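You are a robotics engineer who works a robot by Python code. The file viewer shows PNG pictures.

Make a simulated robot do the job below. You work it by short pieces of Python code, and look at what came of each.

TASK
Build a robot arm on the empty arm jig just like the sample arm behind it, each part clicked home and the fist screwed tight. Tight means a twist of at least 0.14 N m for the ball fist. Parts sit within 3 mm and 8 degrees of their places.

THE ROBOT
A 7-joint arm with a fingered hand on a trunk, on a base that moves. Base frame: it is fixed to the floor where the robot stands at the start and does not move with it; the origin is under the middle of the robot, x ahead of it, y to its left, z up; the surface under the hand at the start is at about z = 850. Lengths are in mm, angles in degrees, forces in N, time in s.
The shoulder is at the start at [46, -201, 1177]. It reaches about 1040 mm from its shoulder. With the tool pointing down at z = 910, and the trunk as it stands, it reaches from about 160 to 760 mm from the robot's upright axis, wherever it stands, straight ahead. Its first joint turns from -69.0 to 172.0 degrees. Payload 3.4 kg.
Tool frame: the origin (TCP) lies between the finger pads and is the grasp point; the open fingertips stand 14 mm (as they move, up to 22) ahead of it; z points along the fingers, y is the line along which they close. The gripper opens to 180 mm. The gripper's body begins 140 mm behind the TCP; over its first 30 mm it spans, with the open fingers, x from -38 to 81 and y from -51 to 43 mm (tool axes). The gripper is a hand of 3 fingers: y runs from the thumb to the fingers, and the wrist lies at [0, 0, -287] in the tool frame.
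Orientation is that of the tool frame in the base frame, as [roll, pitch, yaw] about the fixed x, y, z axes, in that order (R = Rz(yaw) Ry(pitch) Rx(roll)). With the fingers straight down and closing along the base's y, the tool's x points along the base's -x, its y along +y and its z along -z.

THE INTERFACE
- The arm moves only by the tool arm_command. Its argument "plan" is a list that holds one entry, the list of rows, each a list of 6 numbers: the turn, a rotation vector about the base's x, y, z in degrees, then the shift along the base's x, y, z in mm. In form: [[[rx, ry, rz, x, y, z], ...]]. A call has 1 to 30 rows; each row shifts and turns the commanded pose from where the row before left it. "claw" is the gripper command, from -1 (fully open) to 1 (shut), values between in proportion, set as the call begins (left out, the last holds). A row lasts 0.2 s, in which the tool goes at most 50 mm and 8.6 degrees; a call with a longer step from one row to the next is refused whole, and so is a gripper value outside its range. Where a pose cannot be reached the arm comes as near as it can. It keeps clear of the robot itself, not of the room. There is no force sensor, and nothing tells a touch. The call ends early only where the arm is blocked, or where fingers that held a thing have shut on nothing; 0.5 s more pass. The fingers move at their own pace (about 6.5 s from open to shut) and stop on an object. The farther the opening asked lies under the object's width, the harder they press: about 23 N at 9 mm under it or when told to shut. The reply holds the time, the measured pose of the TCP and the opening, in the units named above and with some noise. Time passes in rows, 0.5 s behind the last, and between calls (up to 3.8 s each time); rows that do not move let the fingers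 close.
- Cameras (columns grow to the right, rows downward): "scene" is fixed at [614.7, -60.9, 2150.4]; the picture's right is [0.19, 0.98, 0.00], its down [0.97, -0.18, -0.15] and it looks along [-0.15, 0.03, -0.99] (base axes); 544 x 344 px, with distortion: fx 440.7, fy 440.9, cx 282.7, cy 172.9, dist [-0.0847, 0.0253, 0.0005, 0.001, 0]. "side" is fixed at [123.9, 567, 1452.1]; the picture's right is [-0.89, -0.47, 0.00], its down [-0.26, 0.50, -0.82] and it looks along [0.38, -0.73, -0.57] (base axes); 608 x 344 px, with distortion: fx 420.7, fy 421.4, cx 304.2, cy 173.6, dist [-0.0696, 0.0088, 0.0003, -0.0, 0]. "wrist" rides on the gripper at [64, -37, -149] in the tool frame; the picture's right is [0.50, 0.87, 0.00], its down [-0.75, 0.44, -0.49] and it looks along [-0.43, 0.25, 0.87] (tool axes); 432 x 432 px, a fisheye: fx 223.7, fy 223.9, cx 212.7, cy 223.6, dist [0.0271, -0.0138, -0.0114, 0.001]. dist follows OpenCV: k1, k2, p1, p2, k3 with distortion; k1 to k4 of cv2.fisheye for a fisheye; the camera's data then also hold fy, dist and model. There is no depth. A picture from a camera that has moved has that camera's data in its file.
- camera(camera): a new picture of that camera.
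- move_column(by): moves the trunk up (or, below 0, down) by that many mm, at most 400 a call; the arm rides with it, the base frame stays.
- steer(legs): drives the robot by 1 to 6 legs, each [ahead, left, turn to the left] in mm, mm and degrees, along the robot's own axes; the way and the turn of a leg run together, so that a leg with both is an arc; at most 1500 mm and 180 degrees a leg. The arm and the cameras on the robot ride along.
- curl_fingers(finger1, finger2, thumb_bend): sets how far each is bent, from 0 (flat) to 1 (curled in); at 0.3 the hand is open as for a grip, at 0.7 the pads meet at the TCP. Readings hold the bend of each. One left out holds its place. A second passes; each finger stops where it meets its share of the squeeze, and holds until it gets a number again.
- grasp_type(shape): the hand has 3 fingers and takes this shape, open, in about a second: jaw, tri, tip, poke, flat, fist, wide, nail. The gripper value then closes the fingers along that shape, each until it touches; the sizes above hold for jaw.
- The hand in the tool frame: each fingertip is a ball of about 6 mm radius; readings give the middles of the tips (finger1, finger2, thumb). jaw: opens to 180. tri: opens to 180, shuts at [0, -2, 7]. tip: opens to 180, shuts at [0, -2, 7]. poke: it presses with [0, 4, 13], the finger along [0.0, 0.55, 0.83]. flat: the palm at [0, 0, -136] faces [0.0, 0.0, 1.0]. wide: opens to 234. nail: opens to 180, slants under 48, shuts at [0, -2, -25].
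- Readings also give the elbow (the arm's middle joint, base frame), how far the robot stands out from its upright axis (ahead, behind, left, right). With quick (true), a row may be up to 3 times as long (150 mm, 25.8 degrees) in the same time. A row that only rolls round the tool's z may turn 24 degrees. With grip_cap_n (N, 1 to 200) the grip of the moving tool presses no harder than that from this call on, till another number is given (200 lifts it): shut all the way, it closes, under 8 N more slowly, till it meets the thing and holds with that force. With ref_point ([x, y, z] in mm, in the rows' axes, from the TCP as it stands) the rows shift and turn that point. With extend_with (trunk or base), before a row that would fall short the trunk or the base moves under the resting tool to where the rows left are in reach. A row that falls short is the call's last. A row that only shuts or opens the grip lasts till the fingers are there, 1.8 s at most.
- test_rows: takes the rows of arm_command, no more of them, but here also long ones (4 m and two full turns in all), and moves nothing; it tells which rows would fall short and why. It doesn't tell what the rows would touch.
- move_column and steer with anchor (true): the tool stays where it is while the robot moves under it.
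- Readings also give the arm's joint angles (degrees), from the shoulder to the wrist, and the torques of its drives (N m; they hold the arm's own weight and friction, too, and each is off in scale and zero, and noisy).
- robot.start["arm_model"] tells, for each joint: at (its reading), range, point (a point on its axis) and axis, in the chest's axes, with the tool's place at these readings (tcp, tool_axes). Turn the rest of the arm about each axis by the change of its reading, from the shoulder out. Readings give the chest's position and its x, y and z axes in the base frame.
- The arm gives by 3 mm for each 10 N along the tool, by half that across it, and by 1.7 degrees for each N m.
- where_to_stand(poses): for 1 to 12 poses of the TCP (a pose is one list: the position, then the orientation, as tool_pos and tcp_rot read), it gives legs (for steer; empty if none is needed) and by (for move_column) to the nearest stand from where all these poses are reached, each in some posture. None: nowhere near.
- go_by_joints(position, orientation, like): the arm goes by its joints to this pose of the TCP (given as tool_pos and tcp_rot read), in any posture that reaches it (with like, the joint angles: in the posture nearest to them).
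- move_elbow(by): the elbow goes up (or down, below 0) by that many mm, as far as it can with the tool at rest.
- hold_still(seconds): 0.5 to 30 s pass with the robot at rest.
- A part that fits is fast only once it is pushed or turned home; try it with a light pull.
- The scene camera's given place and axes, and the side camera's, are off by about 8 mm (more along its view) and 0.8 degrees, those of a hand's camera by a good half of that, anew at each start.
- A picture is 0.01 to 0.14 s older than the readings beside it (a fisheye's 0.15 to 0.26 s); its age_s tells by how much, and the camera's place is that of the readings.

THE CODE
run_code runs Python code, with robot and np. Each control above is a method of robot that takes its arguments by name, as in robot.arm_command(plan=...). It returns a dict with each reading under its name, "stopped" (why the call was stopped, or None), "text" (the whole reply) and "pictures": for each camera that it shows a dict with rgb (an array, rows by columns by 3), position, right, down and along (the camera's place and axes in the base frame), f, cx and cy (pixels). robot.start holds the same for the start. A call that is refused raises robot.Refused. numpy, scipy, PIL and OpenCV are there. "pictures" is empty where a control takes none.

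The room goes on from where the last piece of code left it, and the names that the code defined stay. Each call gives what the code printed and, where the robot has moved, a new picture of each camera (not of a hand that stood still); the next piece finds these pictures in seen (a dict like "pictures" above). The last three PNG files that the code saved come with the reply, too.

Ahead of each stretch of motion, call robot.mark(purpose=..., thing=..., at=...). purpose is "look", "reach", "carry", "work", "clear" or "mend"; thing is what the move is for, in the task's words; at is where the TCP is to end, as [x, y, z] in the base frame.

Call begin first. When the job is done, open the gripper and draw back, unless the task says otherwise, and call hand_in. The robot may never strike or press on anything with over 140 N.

Request:
begin()

```text
The code runs in /workdir/runs/start0.
time_s: 0.0
tool_pos: [444.7, 37.8, 1082.3]
tcp_rot: [179.9, -0.1, -180.0]
finger_gap: 180.1
shape: jaw
bend: [0.3, 0.3, 0.3]
fingertips: [[82.8, 47.6, 6.3], [-82.6, 47.9, 6.5], [-0.3, -95.7, 6.6]]
joint angles: [106.3, 19.0, -75.0, 94.7, -77.4, 107.5, 169.0]
joint torques: [20.54, 0.02, 10.31, -3.62, 0.53, -0.28, 0.01]
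elbow: [409.8, -296.5, 1259.5]
trunk travel left (down, up): [-284.0, 258.0]
robot x, y, heading: [-0.9, 2.1, 0.2]
stands out: [556.0, 256.0, 239.0, 373.0]
chest position: [30.2, -2.3, 1178.9]
chest axes: [[0.9959, 0.0002, -0.0903], [0.0, 1.0, 0.0025], [0.0903, -0.0025, 0.9959]]
at 0 s; pictures: scene, wrist, side
```

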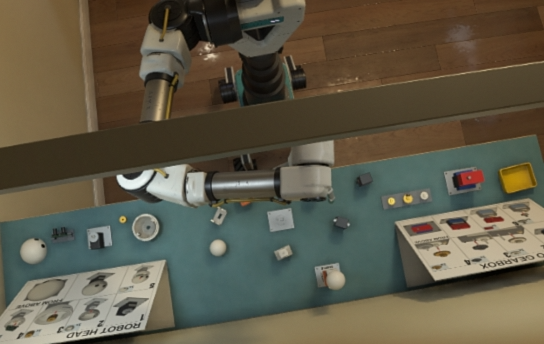

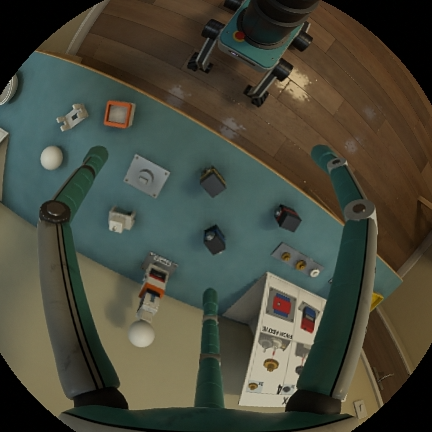

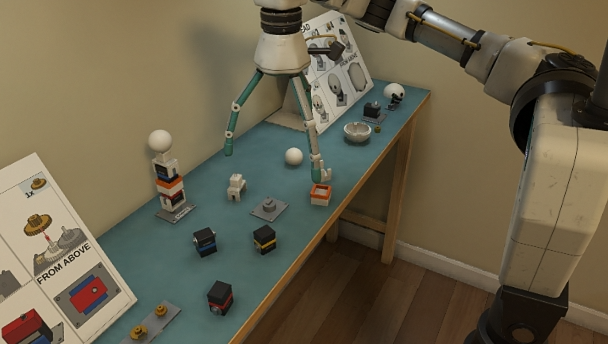

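```python
import cv2, json
from PIL import Image
print(robot.start.keys())
for k,v in robot.start.items():
    if k!='pictures': print(k, v)
for k,p in robot.start['pictures'].items():
    print(k, {a:(b if a!='rgb' else b.shape) for a,b in p.items()})
def crop(p, box, s, name):
    im=p['rgb'] if isinstance(p,dict) else p
    x0,y0,x1,y1=box
    c=cv2.resize(np.ascontiguousarray(im[y0:y1,x0:x1]),None,fx=s,fy=s,interpolation=cv2.INTER_CUBIC)
    Image.fromarray(c).save(name)
P0=robot.start['pictures']
crop(P0['side'],(130,110,350,330),5,'a.png')
crop(P0['wrist'],(30,80,320,360),4,'b.png')
crop(P0['scene'],(190,160,390,300),5,'c.png')
```

```text
dict_keys(['stopped', 'text', 'time_s', 'tool_pos', 'tcp_rot', 'finger_gap', 'shape', 'bend', 'fingertips', 'joint angles', 'joint torques', 'elbow', 'trunk travel left (down, up)', 'robot x, y, heading', 'stands out', 'chest position', 'chest axes', 'pictures', 'arm_model'])
stopped None
text time_s: 0.0
tool_pos: [444.7, 37.8, 1082.3]
tcp_rot: [179.9, -0.1, -180.0]
finger_gap: 180.1
shape: jaw
bend: [0.3, 0.3, 0.3]
fingertips: [[82.8, 47.6, 6.3], [-82.6, 47.9, 6.5], [-0.3, -95.7, 6.6]]
joint angles: [106.3, 19.0, -75.0, 94.7, -77.4, 107.5, 169.0]
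joint torques: [20.54, 0.02, 10.31, -3.62, 0.53, -0.28, 0.01]
elbow: [409.8, -296.5, 1259.5]
trunk travel left (down, up): [-284.0, 258.0]
robot x, y, heading: [-0.9, 2.1, 0.2]
stands out: [556.0, 256.0, 239.0, 373.0]
chest position: [30.2, -2.3, 1178.9]
chest axes: [[0.9959, 0.0002, -0.0903], [0.0, 1.0, 0.0025], [0.0903, -0.0025, 0.9959]]
time_s 0.0
tool_pos [444.7, 37.8, 1082.3]
tcp_rot [179.9, -0.1, -180.0]
finger_gap 180.1
shape jaw
bend [0.3, 0.3, 0.3]
fingertips [[82.8, 47.6, 6.3], [-82.6, 47.9, 6.5], [-0.3, -95.7, 6.6]]
joint angles [106.3, 19.0, -75.0, 94.7, -77.4, 107.5, 169.0]
joint torques [20.54, 0.02, 10.31, -3.62, 0.53, -0.28, 0.01]
elbow [409.8, -296.5, 1259.5]
trunk travel left (down, up) [-284.0, 258.0]
robot x, y, heading [-0.9, 2.1, 0.2]
stands out [556.0, 256.0, 239.0, 373.0]
chest position [30.2, -2.3, 1178.9]
chest axes [[0.9959, 0.0002, -0.0903], [0.0, 1.0, 0.0025], [0.0903, -0.0025, 0.9959]]
arm_model {'at': [106.33, 18.97, -74.99, 94.68, -77.38, 107.49, 169.05], 'range': [[-66.0, 170.0], [-23.0, 147.0], [-147.0, 147.0], [2.0, 144.0], [-164.0, 164.0], [-115.0, 115.0], [-172.0, 172.0]], 'point': [[15.6, -123.1, 0.6], [15.6, -198.0, 0.8], [120.2, -235.5, 32.0], [371.7, -293.6, 115.5], [418.7, -195.0, 160.5], [390.7, 44.1, 229.8], [395.9, 43.9, 175.0]], 'axis': [[-0.0002, -1.0, 0.0025], [0.2846, -0.0025, -0.9586], [0.9065, -0.3247, 0.27], [-0.3557, -0.2426, 0.9026], [0.1528, 0.9376, 0.3122], [-0.9775, 0.1899, -0.092], [0.0929, -0.004, -0.9957]], 'slides': [False, False, False, False, False, False, False], 'tcp': [417.4, 42.9, -56.2], 'tool_axes': [[-0.9957, -0.0001, -0.0929], [0.0003, 1.0, -0.004], [0.0929, -0.004, -0.9957]]}
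scene {'position': array([ 614.7,  -60.9, 2150.4]), 'right': array([0.1867, 0.9824, 0.    ]), 'down': array([ 0.9707, -0.1844, -0.1541]), 'along': array([-0.1514,  0.0288, -0.9881]), 'f': 440.7, 'cx': 282.7, 'cy': 172.9, 'fy': 440.9, 'dist': array([-0.0847,  0.0253,  0.0005,  0.001 ,  0.    ]), 'model': 'radial', 'age_s': 0.098, 'rgb': (344, 544, 3)}
wrist {'position': array([3.8070e+02, 6.0000e-01, 1.2313e+03]), 'right': array([-0.5008,  0.8656,  0.0015]), 'down': array([0.7542, 0.4354, 0.4915]), 'along': array([ 0.4248,  0.2472, -0.8708]), 'f': 223.7, 'cx': 212.7, 'cy': 223.6, 'fy': 223.9, 'dist': array([ 0.0271, -0.0138, -0.0114,  0.001 ]), 'model': 'fisheye', 'age_s': 0.23, 'rgb': (432, 432, 3)}
side {'position': array([ 123.9,  567. , 1452.1]), 'right': array([-0.8851, -0.4654,  0.    ]), 'down': array([-0.2646,  0.5032, -0.8226]), 'along': array([ 0.3828, -0.7281, -0.5686]), 'f': 420.7, 'cx': 304.2, 'cy': 173.6, 'fy': 421.4, 'dist': array([-0.0696,  0.0088,  0.0003, -0.    ,  0.    ]), 'model': 'radial', 'age_s': 0.073, 'rgb': (344, 608, 3)}
at 0 s; pictures: a.png, b.png, c.png
```

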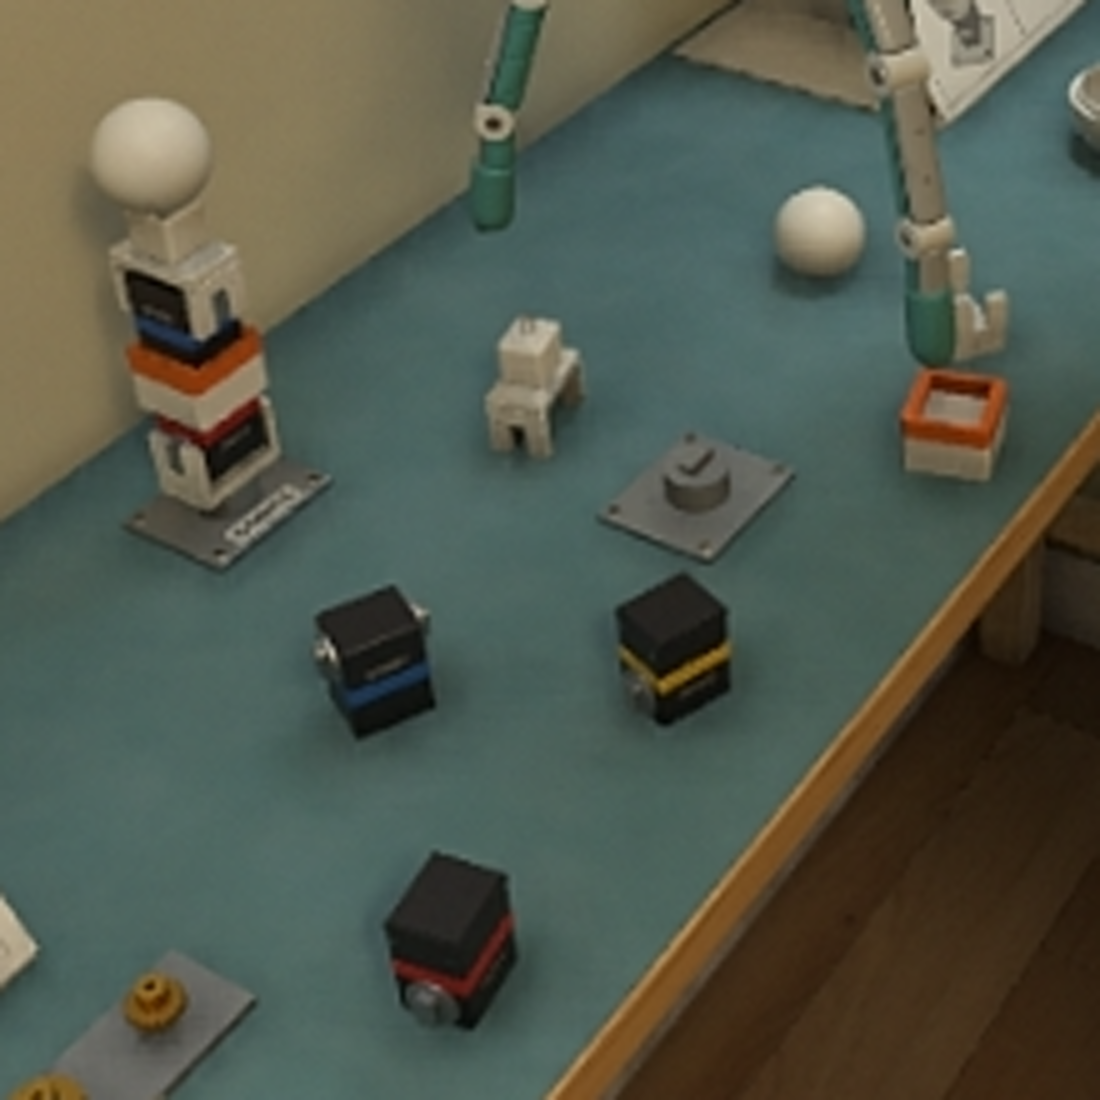

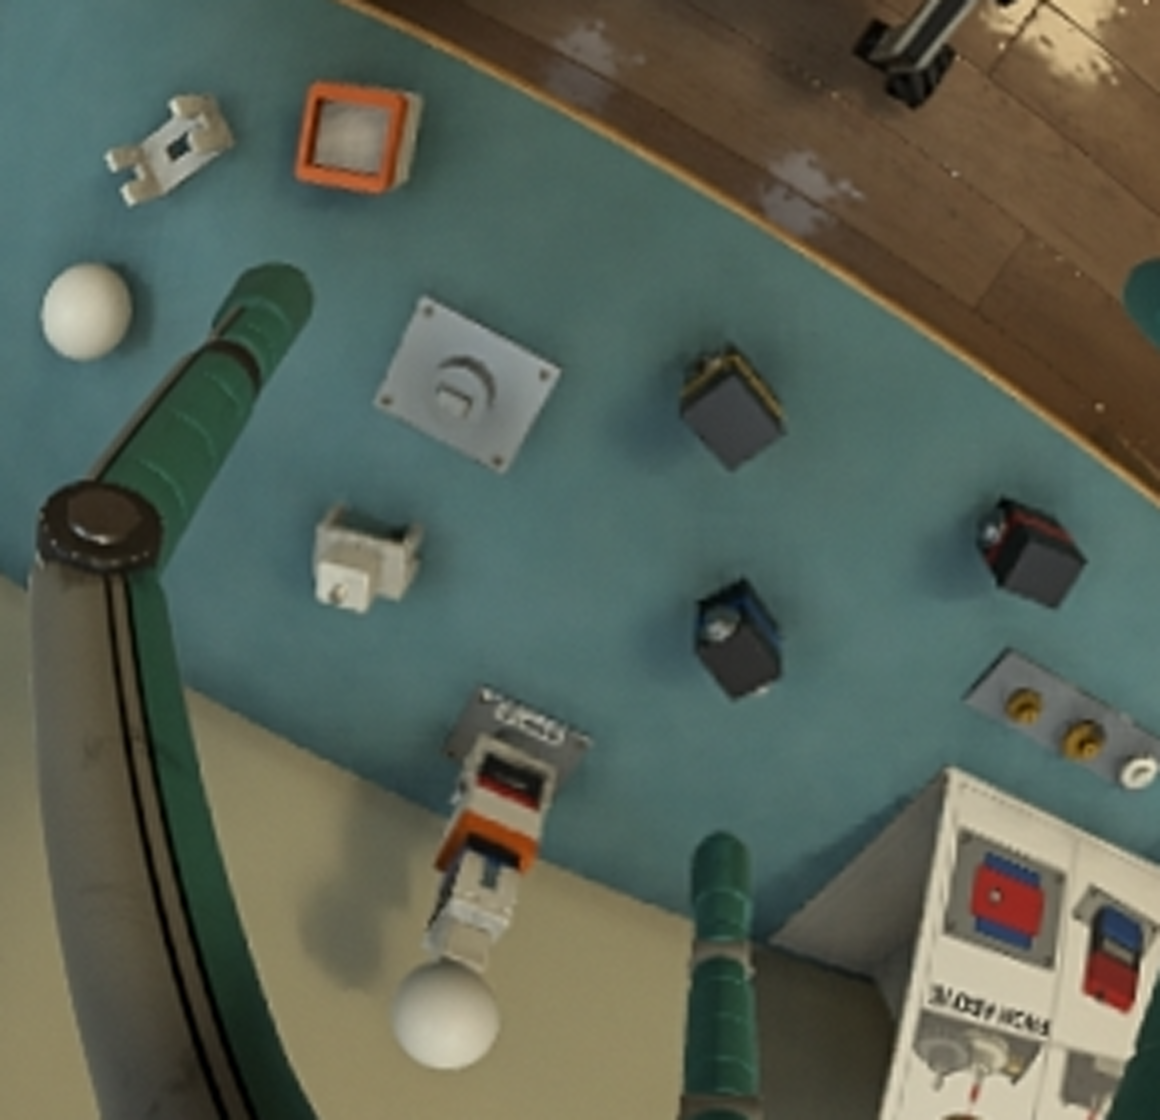

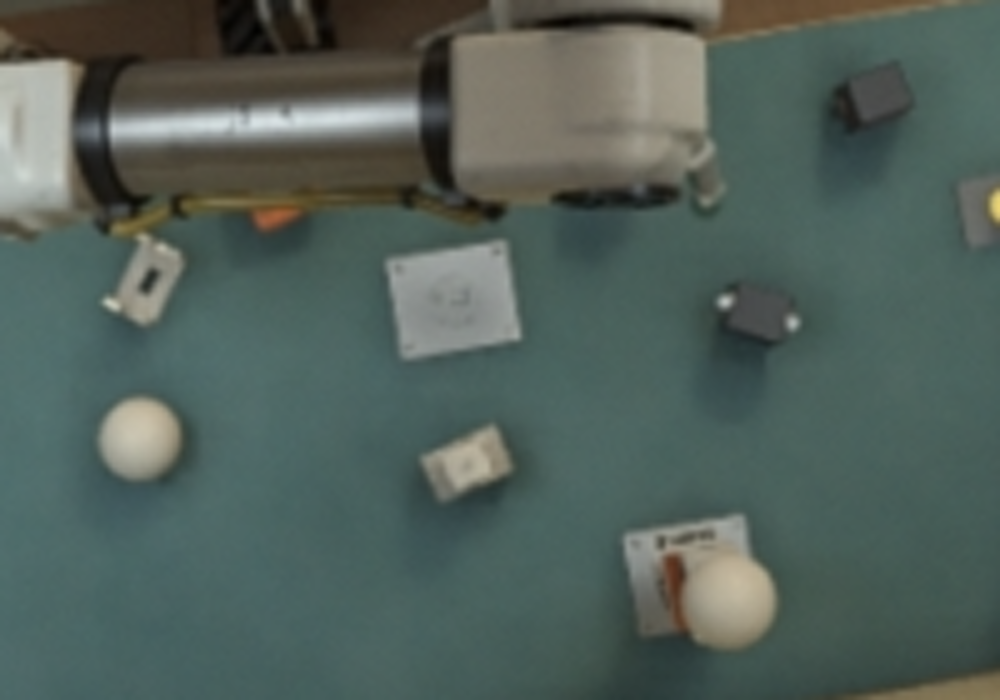

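```python
def grab(cam,n=8):
    ps=[robot.camera(camera=cam) for i in range(n)]
    p=dict(ps[-1]['pictures'][cam])
    st=np.stack([q['pictures'][cam]['rgb'].astype(np.float32) for q in ps])
    p['rgbf']=st.mean(0); p['rgb']=np.clip(p['rgbf']+.5,0,255).astype(np.uint8)
    for k in ['position','right','down','along']:
        p[k]=np.mean([q['pictures'][cam][k] for q in ps],0)
    p['reads']=[{k:v for k,v in q.items() if k not in('pictures','text')} for q in ps]
    p['sd']=st.std(0).mean()
    return p
r=robot.camera(camera='side'); print(r['text'])
A={c:grab(c,8) for c in ['side','scene','wrist']}
for c in A: print(c,A[c]['sd'],A[c]['reads'][-1].get('time_s'),A[c]['position'])
def crop(p, box, s, name, gamma=1.0, grid=0):
    im=(p.get('rgbf',p['rgb']) if isinstance(p,dict) else p).astype(np.float32)
    x0,y0,x1,y1=box
    c=cv2.resize(np.ascontiguousarray(im[y0:y1,x0:x1]),None,fx=s,fy=s,interpolation=cv2.INTER_LANCZOS4)
    c=(np.clip(c/255,0,1)**gamma*255).astype(np.uint8)
    if name: Image.fromarray(c).save(name)
    return c
crop(A['side'],(135,120,215,230),10,'a.png',0.8)
crop(A['wrist'],(115,240,195,355),10,'b.png',0.8)
crop(A['side'],(215,135,345,230),9,'c.png',0.8)
```

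```text
taken
side 0.6977416 None [ 123.9  567.  1452.1]
scene 0.69107175 None [ 614.7  -60.9 2150.4]
wrist 3.2229064 None [3.8070e+02 6.0000e-01 1.2313e+03]
at 0 s; pictures: a.png, b.png, c.png
```

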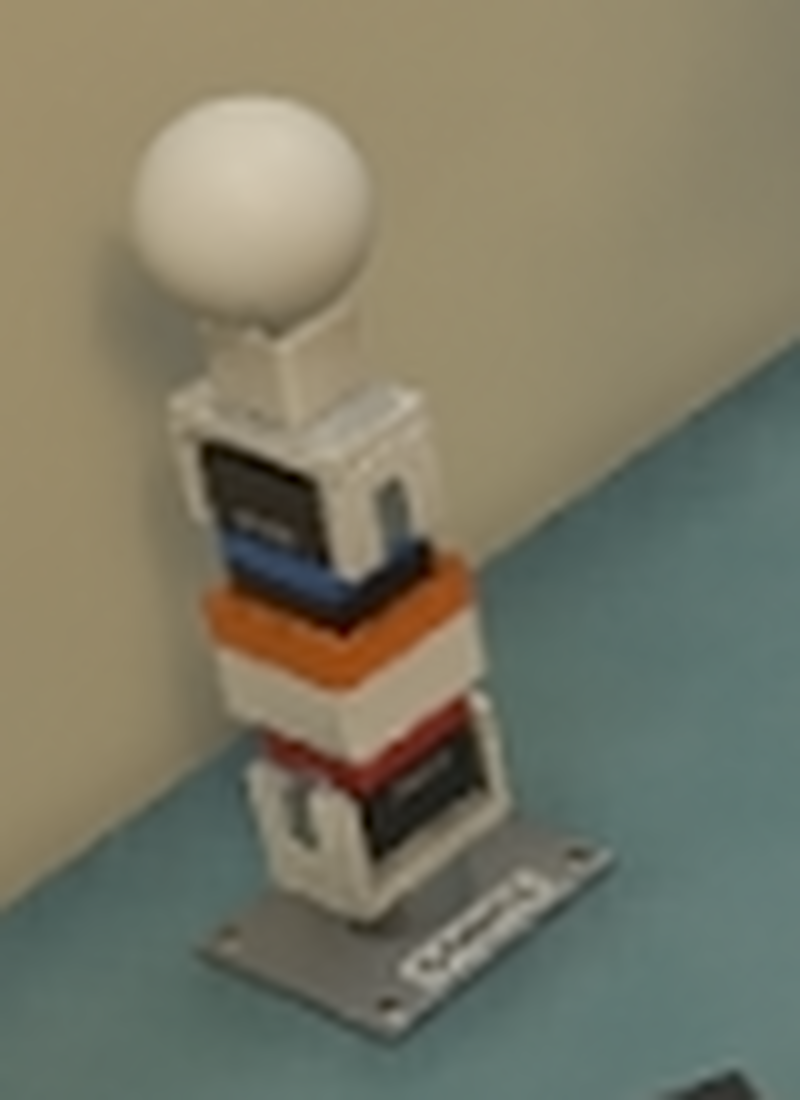

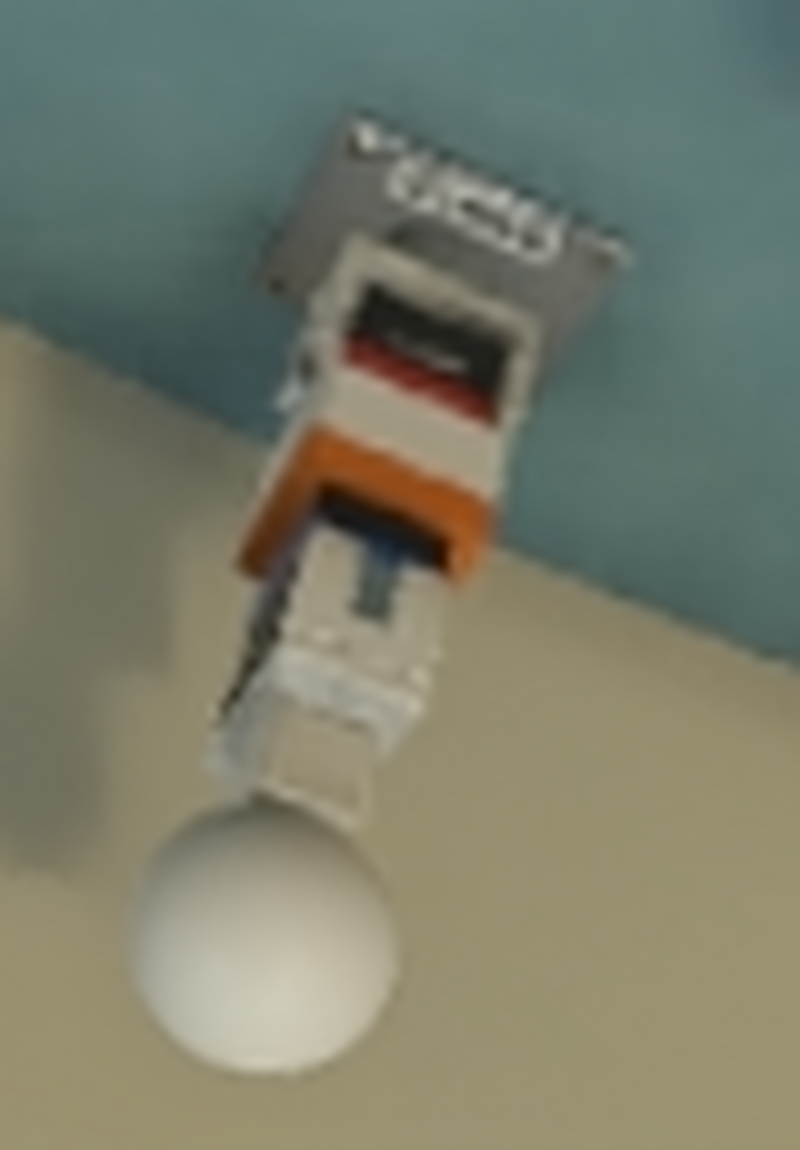

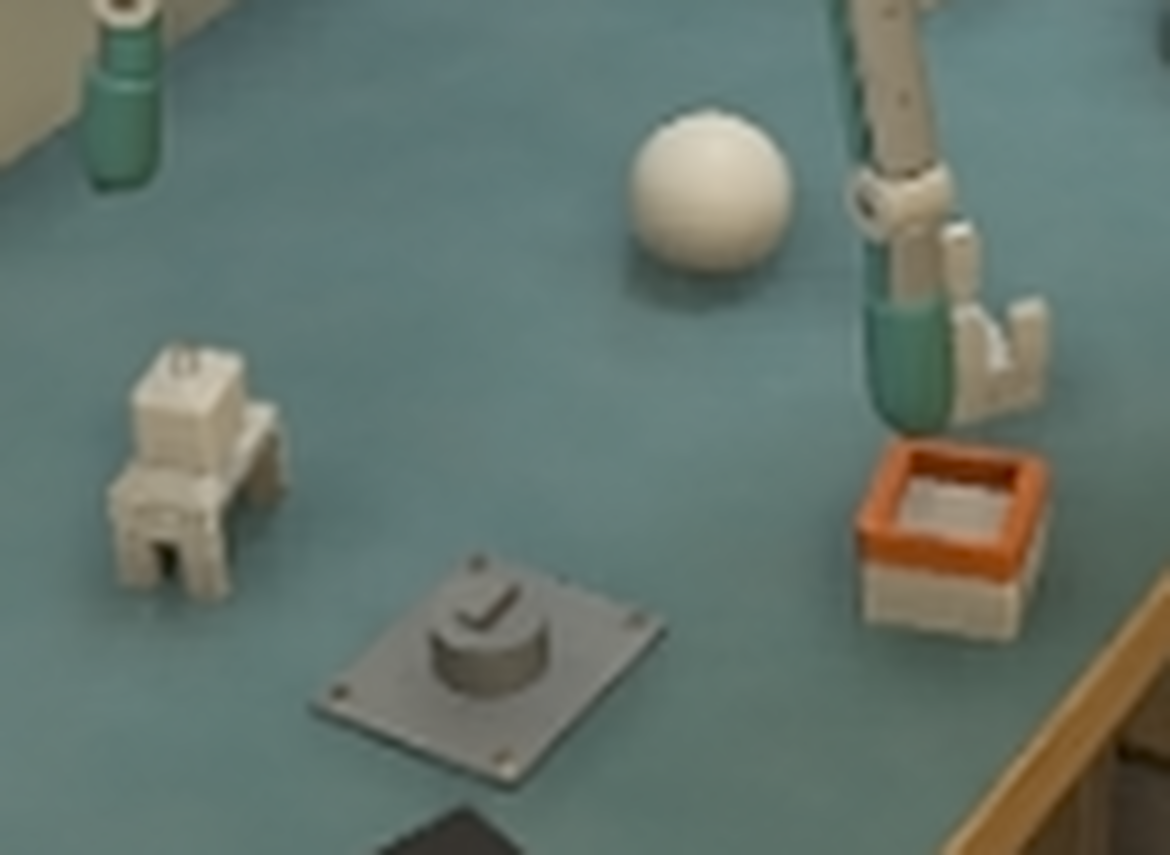

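```python
from scipy.spatial.transform import Rotation as Rot
from scipy.optimize import least_squares
np.set_printoptions(precision=2,suppress=True,linewidth=150)
def camR(p):
    M=np.stack([p['right'],p['down'],p['along']],1)
    u,s,vt=np.linalg.svd(M); return u@vt
def proj(p,X):
    X=np.atleast_2d(np.asarray(X,float)); c=(X-p['position'])@camR(p)
    d=p['dist']
    if p['model']=='fisheye':
        r=np.hypot(c[:,0],c[:,1]); th=np.arctan2(r,c[:,2])
        td=th*(1+d[0]*th**2+d[1]*th**4+d[2]*th**6+d[3]*th**8)
        x=c[:,0]/np.maximum(r,1e-9)*td; y=c[:,1]/np.maximum(r,1e-9)*td
    else:
        a=c[:,0]/c[:,2]; b=c[:,1]/c[:,2]; r2=a*a+b*b
        k=1+d[0]*r2+d[1]*r2**2+d[4]*r2**3
        x=a*k+2*d[2]*a*b+d[3]*(r2+2*a*a); y=b*k+d[2]*(r2+2*b*b)+2*d[3]*a*b
    return np.stack([p['f']*x+p['cx'],p['fy']*y+p['cy']],1)
def ray(p,uv):
    uv=np.atleast_2d(np.asarray(uv,float))
    K=np.array([[p['f'],0,p['cx']],[0,p['fy'],p['cy']],[0,0,1]])
    if p['model']=='fisheye':
        x=(uv[:,0]-p['cx'])/p['f']; y=(uv[:,1]-p['cy'])/p['fy']; td=np.hypot(x,y); th=td.copy(); d=p['dist']
        for i in range(30): th=td/(1+d[0]*th**2+d[1]*th**4+d[2]*th**6+d[3]*th**8)
        v=np.stack([x/np.maximum(td,1e-9)*np.sin(th),y/np.maximum(td,1e-9)*np.sin(th),np.cos(th)],1)
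    else:
        n=cv2.undistortPoints(uv.reshape(-1,1,2),K,np.array(p['dist'])).reshape(-1,2)
        v=np.c_[n,np.ones(len(n))]; v/=np.linalg.norm(v,axis=1)[:,None]
    return v@camR(p).T
def onz(p,uv,z):
    v=ray(p,uv); t=(z-p['position'][2])/v[:,2]; return p['position']+v*t[:,None]
def tri(obs):
    M=np.zeros((3,3)); b=np.zeros(3)
    for p,uv in obs:
        v=ray(p,uv)[0]; Q=np.eye(3)-np.outer(v,v); M+=Q; b+=Q@p['position']
    X=np.linalg.solve(M,b)
    return X,[np.round(proj(p,X)[0]-uv,1) for p,uv in obs]
def unc(uv,box,s):
    uv=np.asarray(uv,float); return (uv+.5)/s-.5+np.array(box[:2])
def ortho(p,cx,cy,z,half,res,gamma=0.8,grid=10):
    # top view: up = +x, left = +y
    n=int(2*half*res); t=(np.arange(n)+.5)/res-half
    X,Y=np.meshgrid(cx-t,cy-t,indexing='ij')
    uv=proj(p,np.stack([X.ravel(),Y.ravel(),np.full(X.size,z)],1)).astype(np.float32)
    im=cv2.remap(p.get('rgbf',p['rgb']).astype(np.float32),uv[:,0].reshape(n,n),uv[:,1].reshape(n,n),cv2.INTER_CUBIC)
    im=(np.clip(im/255,0,1)**gamma*255).astype(np.uint8)
    if grid:
        for g in np.arange(np.ceil((cx-half)/grid)*grid,cx+half,grid):
            r=int((cx+half-g)*res); cv2.line(im,(0,r),(8,r),(255,255,0),1); cv2.putText(im,'%d'%g,(10,r+4),0,0.35,(255,255,0),1)
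            for h in np.arange(np.ceil((cy-half)/grid)*grid,cy+half,grid):
                c=int((cy+half-h)*res); cv2.circle(im,(c,r),1,(255,255,0),-1)
        for h in np.arange(np.ceil((cy-half)/grid)*grid,cy+half,grid):
            c=int((cy+half-h)*res); cv2.putText(im,'%d'%h,(c-10,12),0,0.35,(255,255,0),1)
    return im
def save(im,name): Image.fromarray(im).save(name)
for c,nm in zip(['scene','wrist','side'],'abc'):
    save(ortho(A[c],590,-20,850,300,1.8,grid=50),nm+'.png')
```

```text
at 0 s; pictures: a.png, b.png, c.png
```

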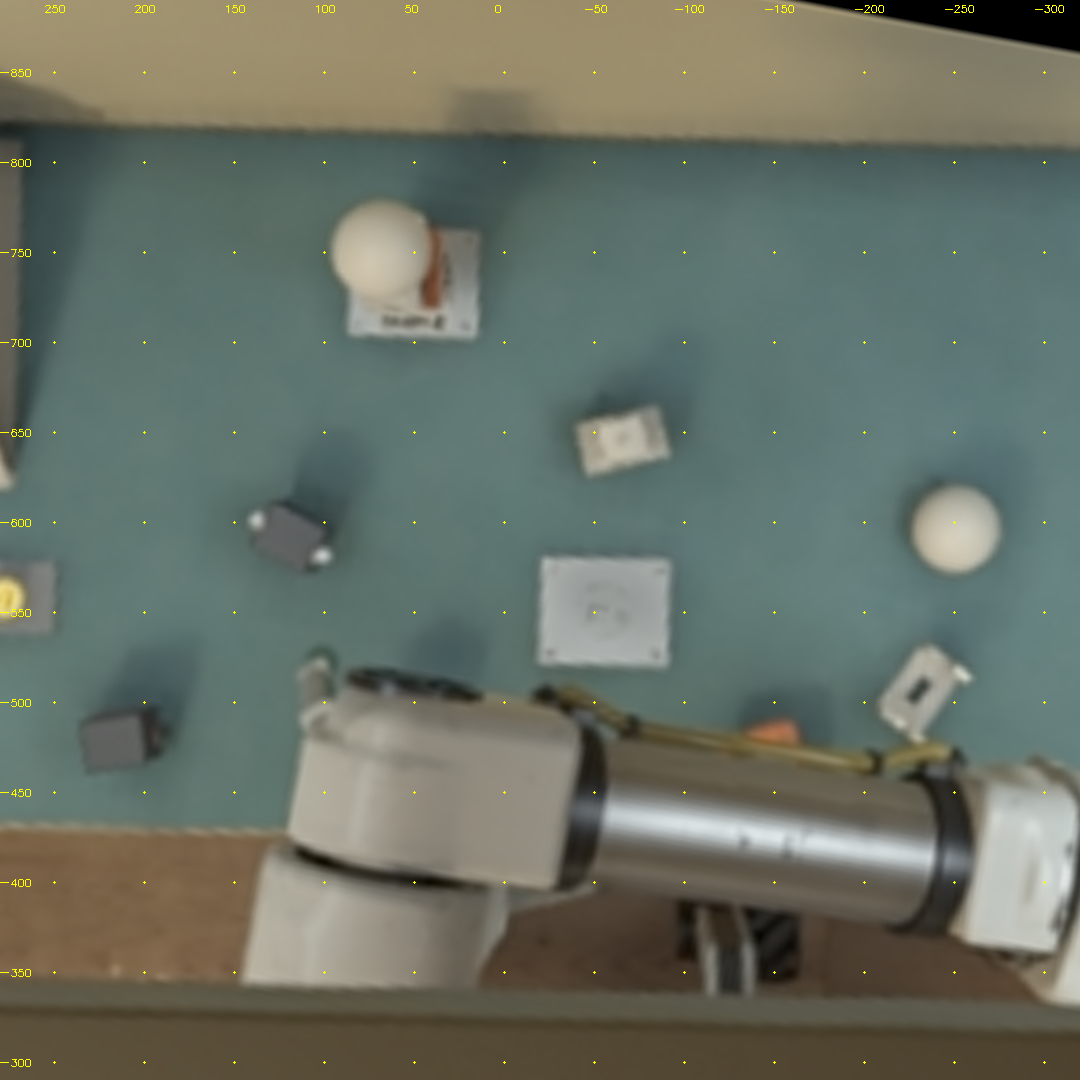

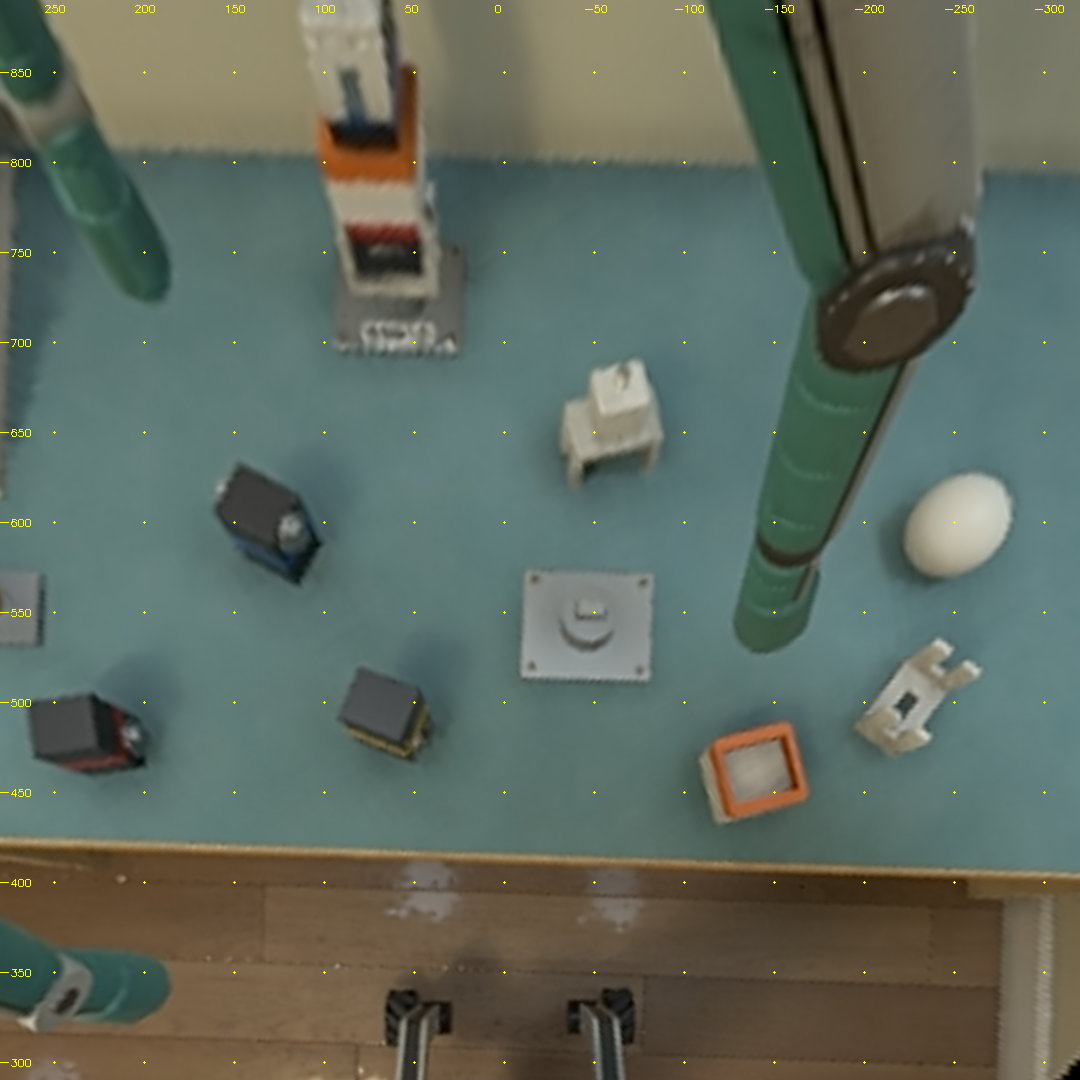

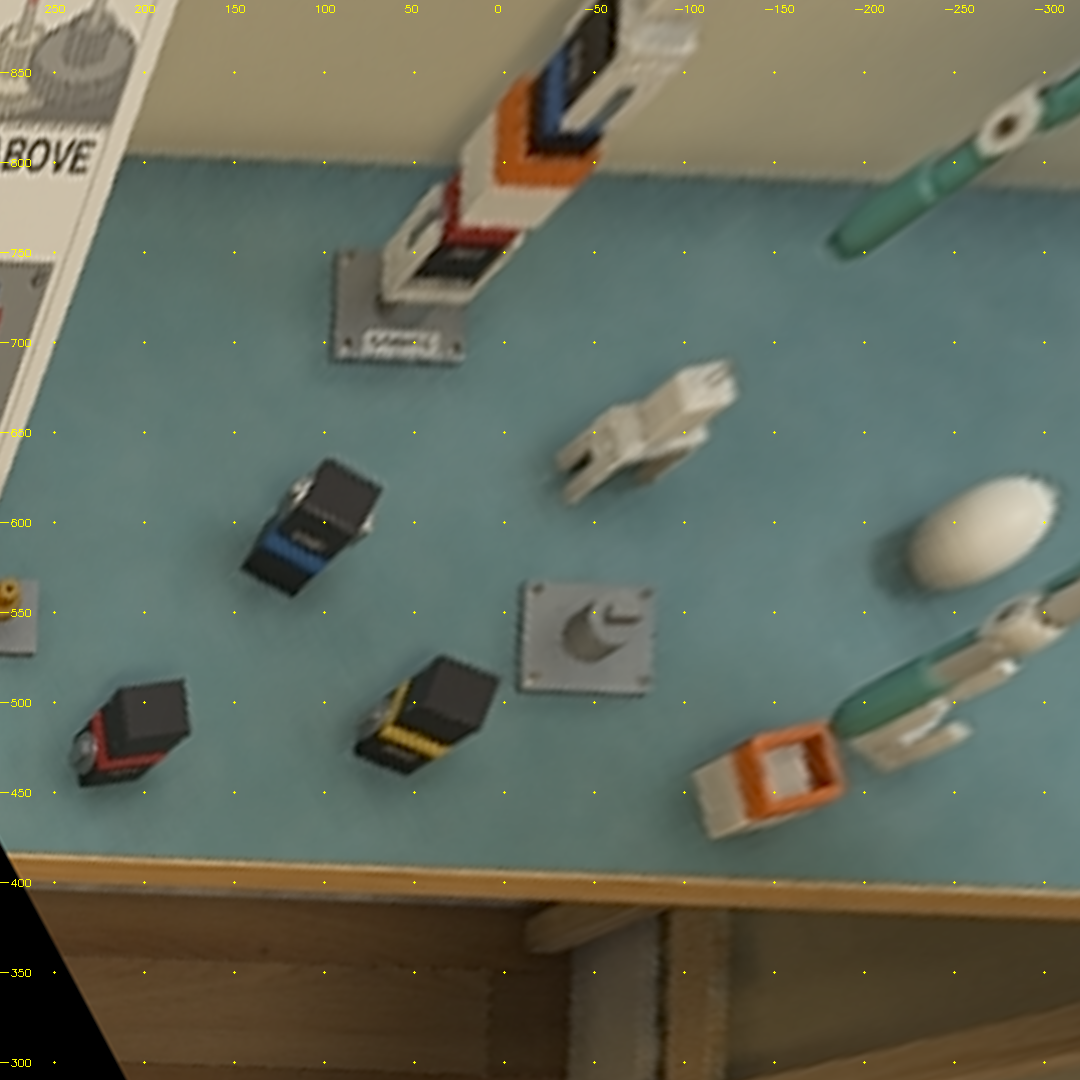

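```python
def Rtool(rpy): return Rot.from_euler('xyz',rpy,degrees=True).as_matrix()
def Rz(a): return Rot.from_euler('z',a,degrees=True).as_matrix()
def Rx(a): return Rot.from_euler('x',a,degrees=True).as_matrix()
def Ry(a): return Rot.from_euler('y',a,degrees=True).as_matrix()
R0=np.diag([-1.,1,-1])
st=robot.start
Rt=Rtool(st['tcp_rot']); pt=np.array(st['tool_pos'])
print(Rt.T@(A['wrist']['position']-pt)); print(np.round(Rt.T@camR(A['wrist']),4).tolist())
print(A['wrist']['reads'][0])
def sphere_outline(p,c,r,n=40):
    v=np.array(c)-p['position']; d=np.linalg.norm(v); v/=d
    a=np.cross(v,[0.1,0.2,1]); a/=np.linalg.norm(a); b=np.cross(v,a)
    rr=r*np.sqrt(1-r*r/d/d); cc=np.array(c)-v*r*r/d
    t=np.linspace(0,2*np.pi,n)
    return cc+rr*(np.outer(np.cos(t),a)+np.outer(np.sin(t),b))
def drawl(im,p,box,s,X,col=(255,0,0)):
    uv=(proj(p,X)-np.array(box[:2])+.5)*s-.5
    cv2.polylines(im,[np.round(uv*16).astype(np.int32)],False,col,1,cv2.LINE_AA,4)
tips=np.array(st['fingertips'])@Rt.T+pt
ims=[]
for cam in ['wrist','side']:
  row=[]
  for t in tips:
    u=proj(A[cam],t)[0].astype(int); box=(u[0]-20,u[1]-20,u[0]+20,u[1]+20)
    im=crop(A[cam],box,10,None,0.7); drawl(im,A[cam],box,10,sphere_outline(A[cam],t,6)); row.append(im)
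  ims.append(np.hstack(row))
save(np.vstack(ims),'a.png')
crop(A['side'],(180,215,290,325),10,'b.png',0.6)
crop(A['wrist'],(190,155,310,265),10,'c.png',0.6)
```

```text
[  64.26  -36.94 -148.95]
[[0.5007, -0.7533, -0.4263], [0.8656, 0.4363, 0.2457], [0.0009, -0.4921, 0.8706]]
{'stopped': None, 'taken': ''}
at 0 s; pictures: a.png, b.png, c.png
```

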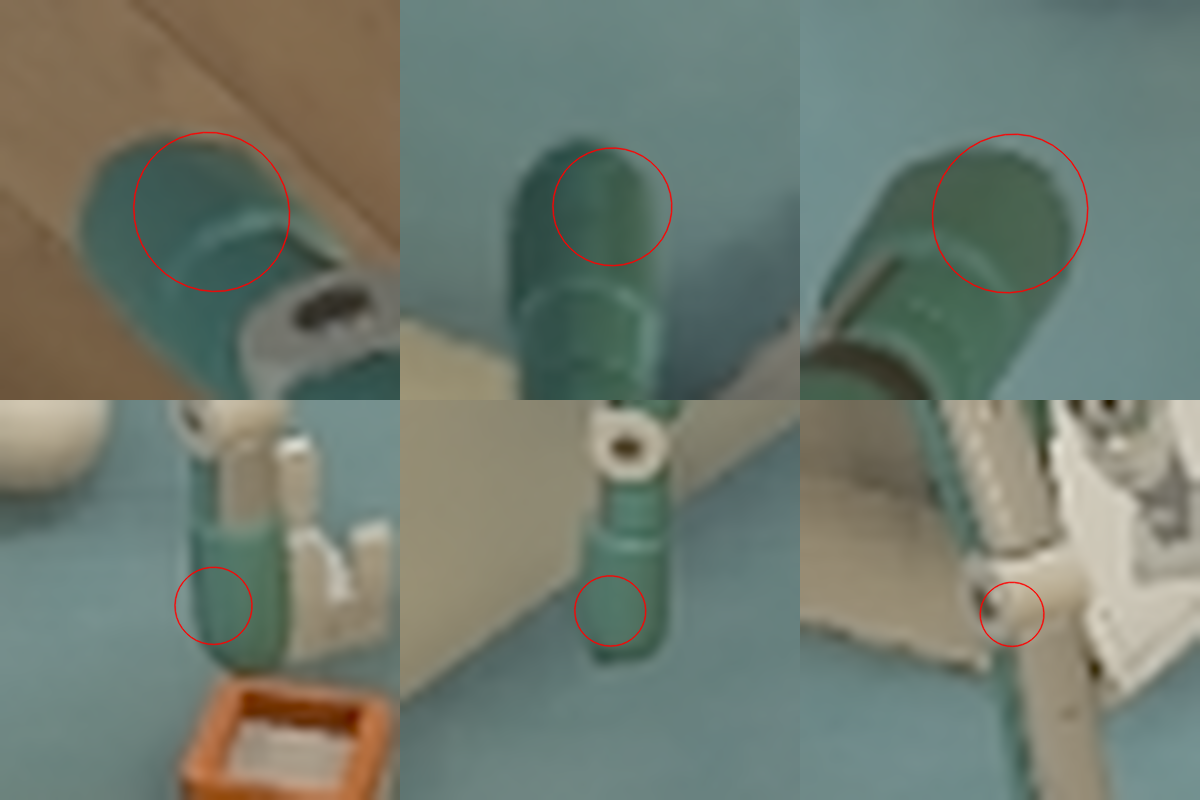

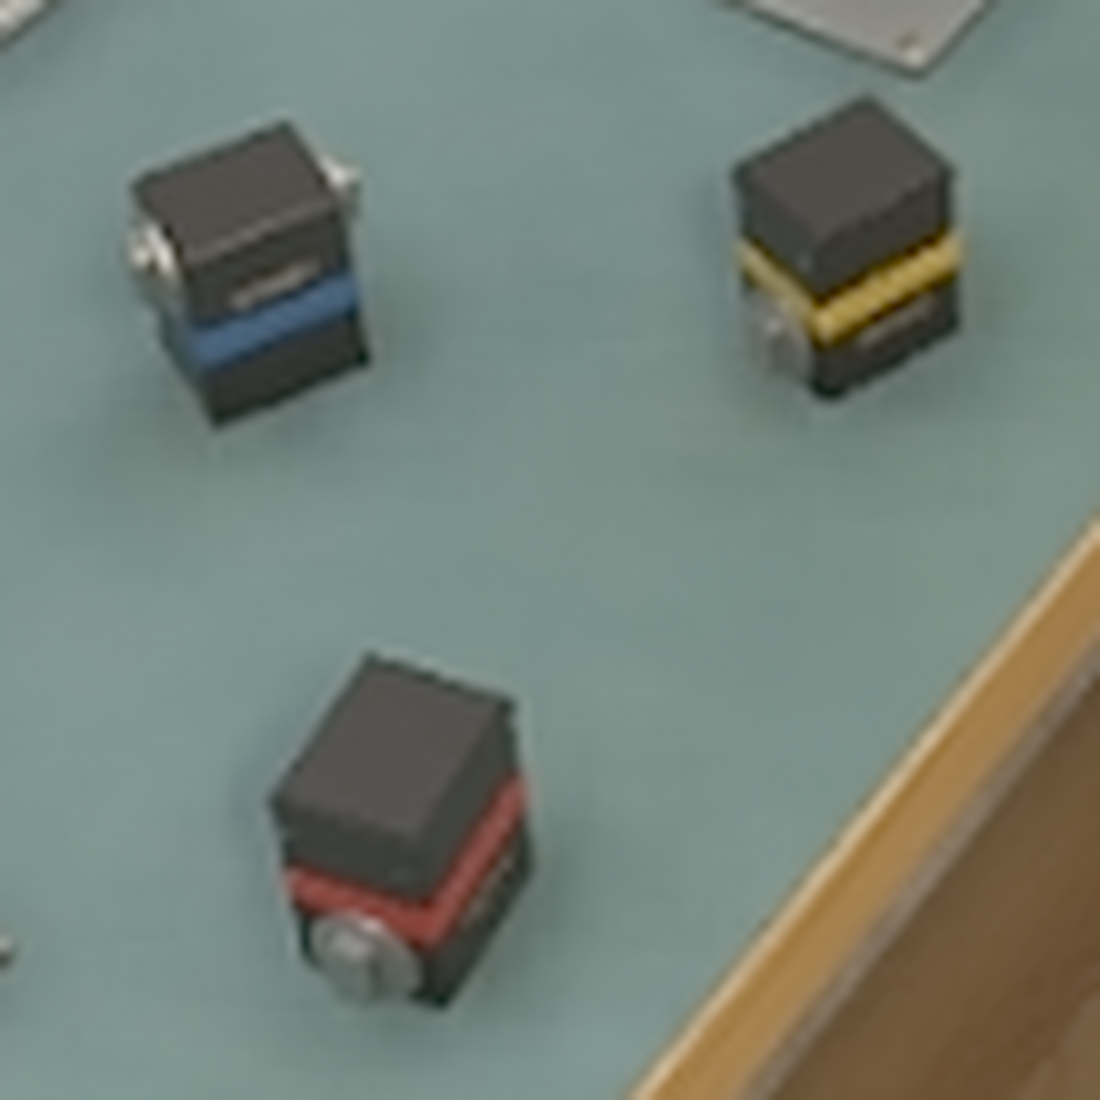

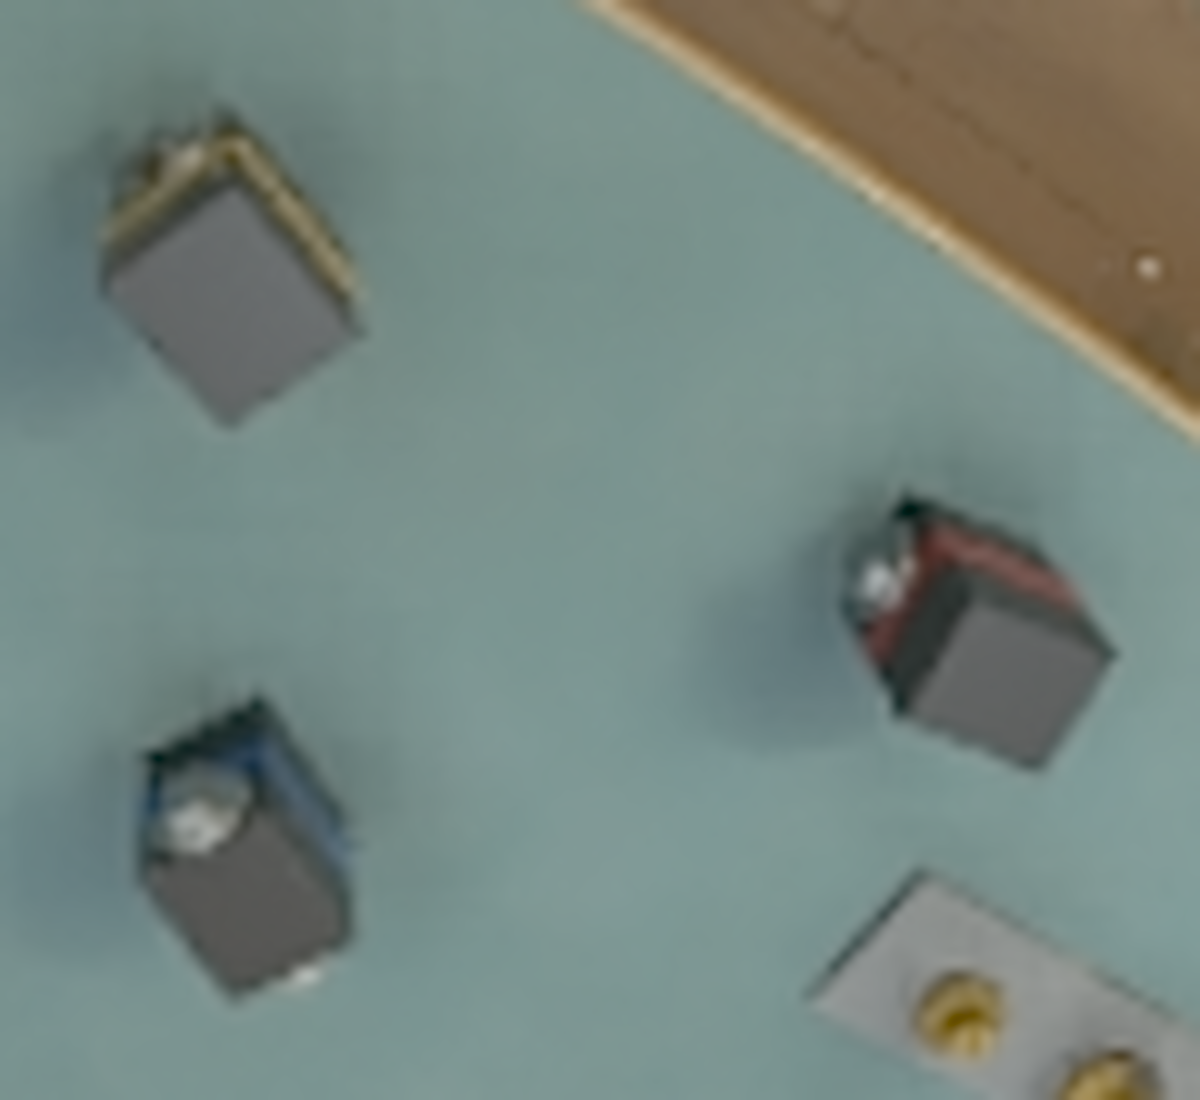

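```python
S={'p':np.array(st['tool_pos'],float),'R':R0.copy()}
LOG=[]
def show(r):
    print('t',r.get('time_s'),'stop',r['stopped'],'pos',r['tool_pos'],'rot',r['tcp_rot'],'err',np.round(np.array(r['tool_pos'])-S['p'],1),
          'rerr',np.round(Rot.from_matrix(Rtool(r['tcp_rot'])@S['R'].T).as_rotvec(degrees=True),2))
    print('   gap',r['finger_gap'],'bend',r['bend'],'tips',r['fingertips'])
    print('   q',r['joint angles'],'tau',r['joint torques'],'elbow',r['elbow'],'base',r['robot x, y, heading'])
def rows_from(poses):
    rows=[]; p=S['p']; R=S['R']
    for q,Q in poses:
        rows.append([float(x) for x in np.r_[Rot.from_matrix(Q@R.T).as_rotvec(degrees=True),q-p]]); p=q; R=Q
    return rows
def path(p1,R1=None,via=(),v=30,w=7,n=None,rfrac=(0,1)):
    p0=S['p']; R1=S['R'] if R1 is None else R1
    pts=[p0]+[np.array(x,float) for x in via]+[np.array(p1,float)]
    pts=np.array(pts)
    for it in range(4):
        if len(pts)>2:
            q=[pts[0]]
            for i in range(len(pts)-1):
                if i>0: q.append(.75*pts[i]+.25*pts[i+1])
                if i<len(pts)-2: q.append(.25*pts[i]+.75*pts[i+1])
            q.append(pts[-1]); pts=np.array(q)
    L=np.r_[0,np.cumsum(np.linalg.norm(np.diff(pts,axis=0),axis=1))]+np.arange(len(pts))*1e-9
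    rv=Rot.from_matrix(R1@S['R'].T).as_rotvec(degrees=True)
    if n is None: n=int(max(1,np.ceil(max(L[-1]/v,np.linalg.norm(rv)/w/(rfrac[1]-rfrac[0]))+1.5)))
    wts=np.minimum(1,np.minimum(np.arange(n)+1,n-np.arange(n))/2.5); s=np.cumsum(wts)/wts.sum()
    return [(np.array([np.interp(x*L[-1],L,pts[:,k]) for k in range(3)]),Rot.from_rotvec(rv*np.clip((x-rfrac[0])/(rfrac[1]-rfrac[0]),0,1),degrees=True).as_matrix()@S['R']) for x in s]
def run(poses,quiet=False,**kw):
    rows=rows_from(poses)
    r=robot.arm_command(plan=[rows],**kw)
    S['p'],S['R']=poses[-1][0].copy(),poses[-1][1].copy()
    S['last']=r; LOG.append((S['p'].copy(),S['R'].copy(),{k:v for k,v in r.items() if k!='pictures'}))
    if r['stopped']: print('STOPPED',r['text'])
    if not quiet: show(r)
    return r
def curl(**kw):
    r=robot.curl_fingers(**kw); S['last']=r; LOG.append((S['p'].copy(),S['R'].copy(),{k:v for k,v in r.items() if k!='pictures'})); show(r); return r
V={}
def snap(name,cams=('wrist','side','scene'),n=8):
    V[name]={c:grab(c,n if c=='wrist' else 3) for c in cams}
    V[name]['r']={k:v for k,v in S['last'].items() if k!='pictures'}; V[name]['cmd']=(S['p'].copy(),S['R'].copy())
    return V[name]
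V['v0']=dict(A); V['v0']['r']={k:v for k,v in st.items() if k!='pictures'}; V['v0']['cmd']=(S['p'].copy(),S['R'].copy())
ps=path([470,-100,1000],Rz(30)@R0)
t=robot.test_rows(plan=[rows_from(ps+[(np.array([479,-212,945.]),Rz(57)@R0),(np.array([479,-212,875.]),Rz(57)@R0),(np.array([479,-212,945.]),Rz(57)@R0),(np.array([543,-22,930.]),R0),(np.array([543,-22,885.]),R0)])])
print(t['text'])
robot.mark(purpose='reach',thing='shoulder bracket',at=[479,-212,878])
r=run(ps,claw=-0.3); print(r['text'])
snap('v1');
```

```text
every row is in reach
fingertips at the last pose, as now bent (base frame): [[459.0, 27.0, 879.0], [625.0, 27.0, 879.0], [542.0, -117.0, 879.0]]
t 2.7 stop None pos [470.3, -99.4, 1004.6] rot [-179.8, -0.1, -150.0] err [0.3 0.6 4.6] rerr [-0.22 -0.01  0.  ]
   gap 116.6 bend [0.44, 0.44, 0.44] tips [[55.9, 32.3, 6.7], [-55.9, 32.6, 6.9], [-0.3, -65.3, 6.5]]
   q [106.0, 40.7, -86.4, 105.2, -79.3, 98.4, 125.5] tau [20.38, -1.74, 9.97, -3.13, 0.52, -0.18, 0.07] elbow [350.3, -426.9, 1235.0] base [-0.9, 2.1, 0.2]
time_s: 2.7
tool_pos: [470.3, -99.4, 1004.6]
tcp_rot: [-179.8, -0.1, -150.0]
finger_gap: 116.6
shape: jaw
bend: [0.44, 0.44, 0.44]
fingertips: [[55.9, 32.3, 6.7], [-55.9, 32.6, 6.9], [-0.3, -65.3, 6.5]]
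joint angles: [106.0, 40.7, -86.4, 105.2, -79.3, 98.4, 125.5]
joint torques: [20.38, -1.74, 9.97, -3.13, 0.52, -0.18, 0.07]
elbow: [350.3, -426.9, 1235.0]
joints allow a turn about the tool's z of: [50.0, -290.0]
trunk travel left (down, up): [-284.0, 258.0]
robot x, y, heading: [-0.9, 2.1, 0.2]
stands out: [580.0, 256.0, 238.0, 503.0]
chest position: [29.7, -4.9, 1175.9]
chest axes: [[0.9959, 0.0003, -0.0905], [0.0, 1.0, 0.0038], [0.0905, -0.0038, 0.9959]]
at 3 s; pictures: scene, wrist, side
```

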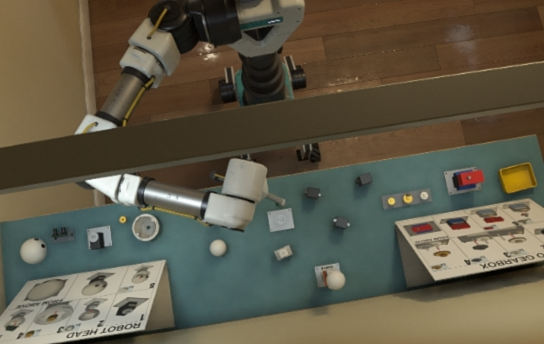

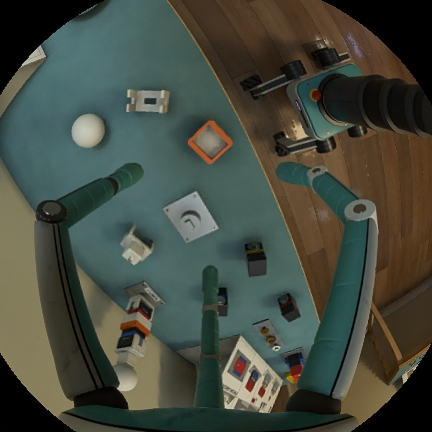

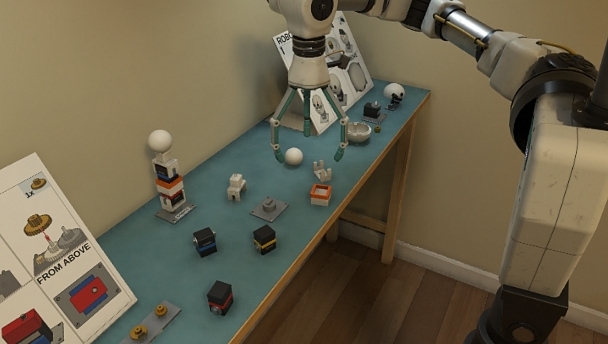

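```python
Rt=Rtool(r['tcp_rot']); pt=np.array(r['tool_pos'])
for p in [r['pictures']['wrist'],V['v1']['wrist'],seen['wrist']]:
    print(p['position'],Rt.T@(p['position']-pt),p['age_s'], np.round(p['along'],4).tolist())
print(np.abs(r['pictures']['wrist']['rgb'].astype(float)-V['v1']['wrist']['rgbf']).mean(),np.abs(seen['wrist']['rgb'].astype(float)-V['v1']['wrist']['rgbf']).mean())
g=lambda a: cv2.cvtColor(a.astype(np.float32),cv2.COLOR_RGB2GRAY)[70:160,60:240]
print(cv2.phaseCorrelate(g(r['pictures']['wrist']['rgb']),g(V['v1']['wrist']['rgbf'])),cv2.phaseCorrelate(g(seen['wrist']['rgb']),g(V['v1']['wrist']['rgbf'])))
w=grab('wrist',8); print(w['position'],cv2.phaseCorrelate(g(w['rgbf']),g(V['v1']['wrist']['rgbf'])))
crop(V['v1']['wrist'],(115,75,245,175),9,'a.png',0.9)
crop(V['v1']['wrist'],(110,180,230,275),10,'b.png',0.9)
crop(V['v1']['side'],(275,140,345,215),14,'c.png',0.9)
```

```text
Traceback (most recent call last):
  File "code6", line 3, in <module>
    for p in [r['pictures']['wrist'],V['v1']['wrist'],seen['wrist']]:
              ~~~~~~~~~~~~~^^^^^^^^^
KeyError: 'wrist'
at 3 s; pictures: none, as the robot has not moved
```

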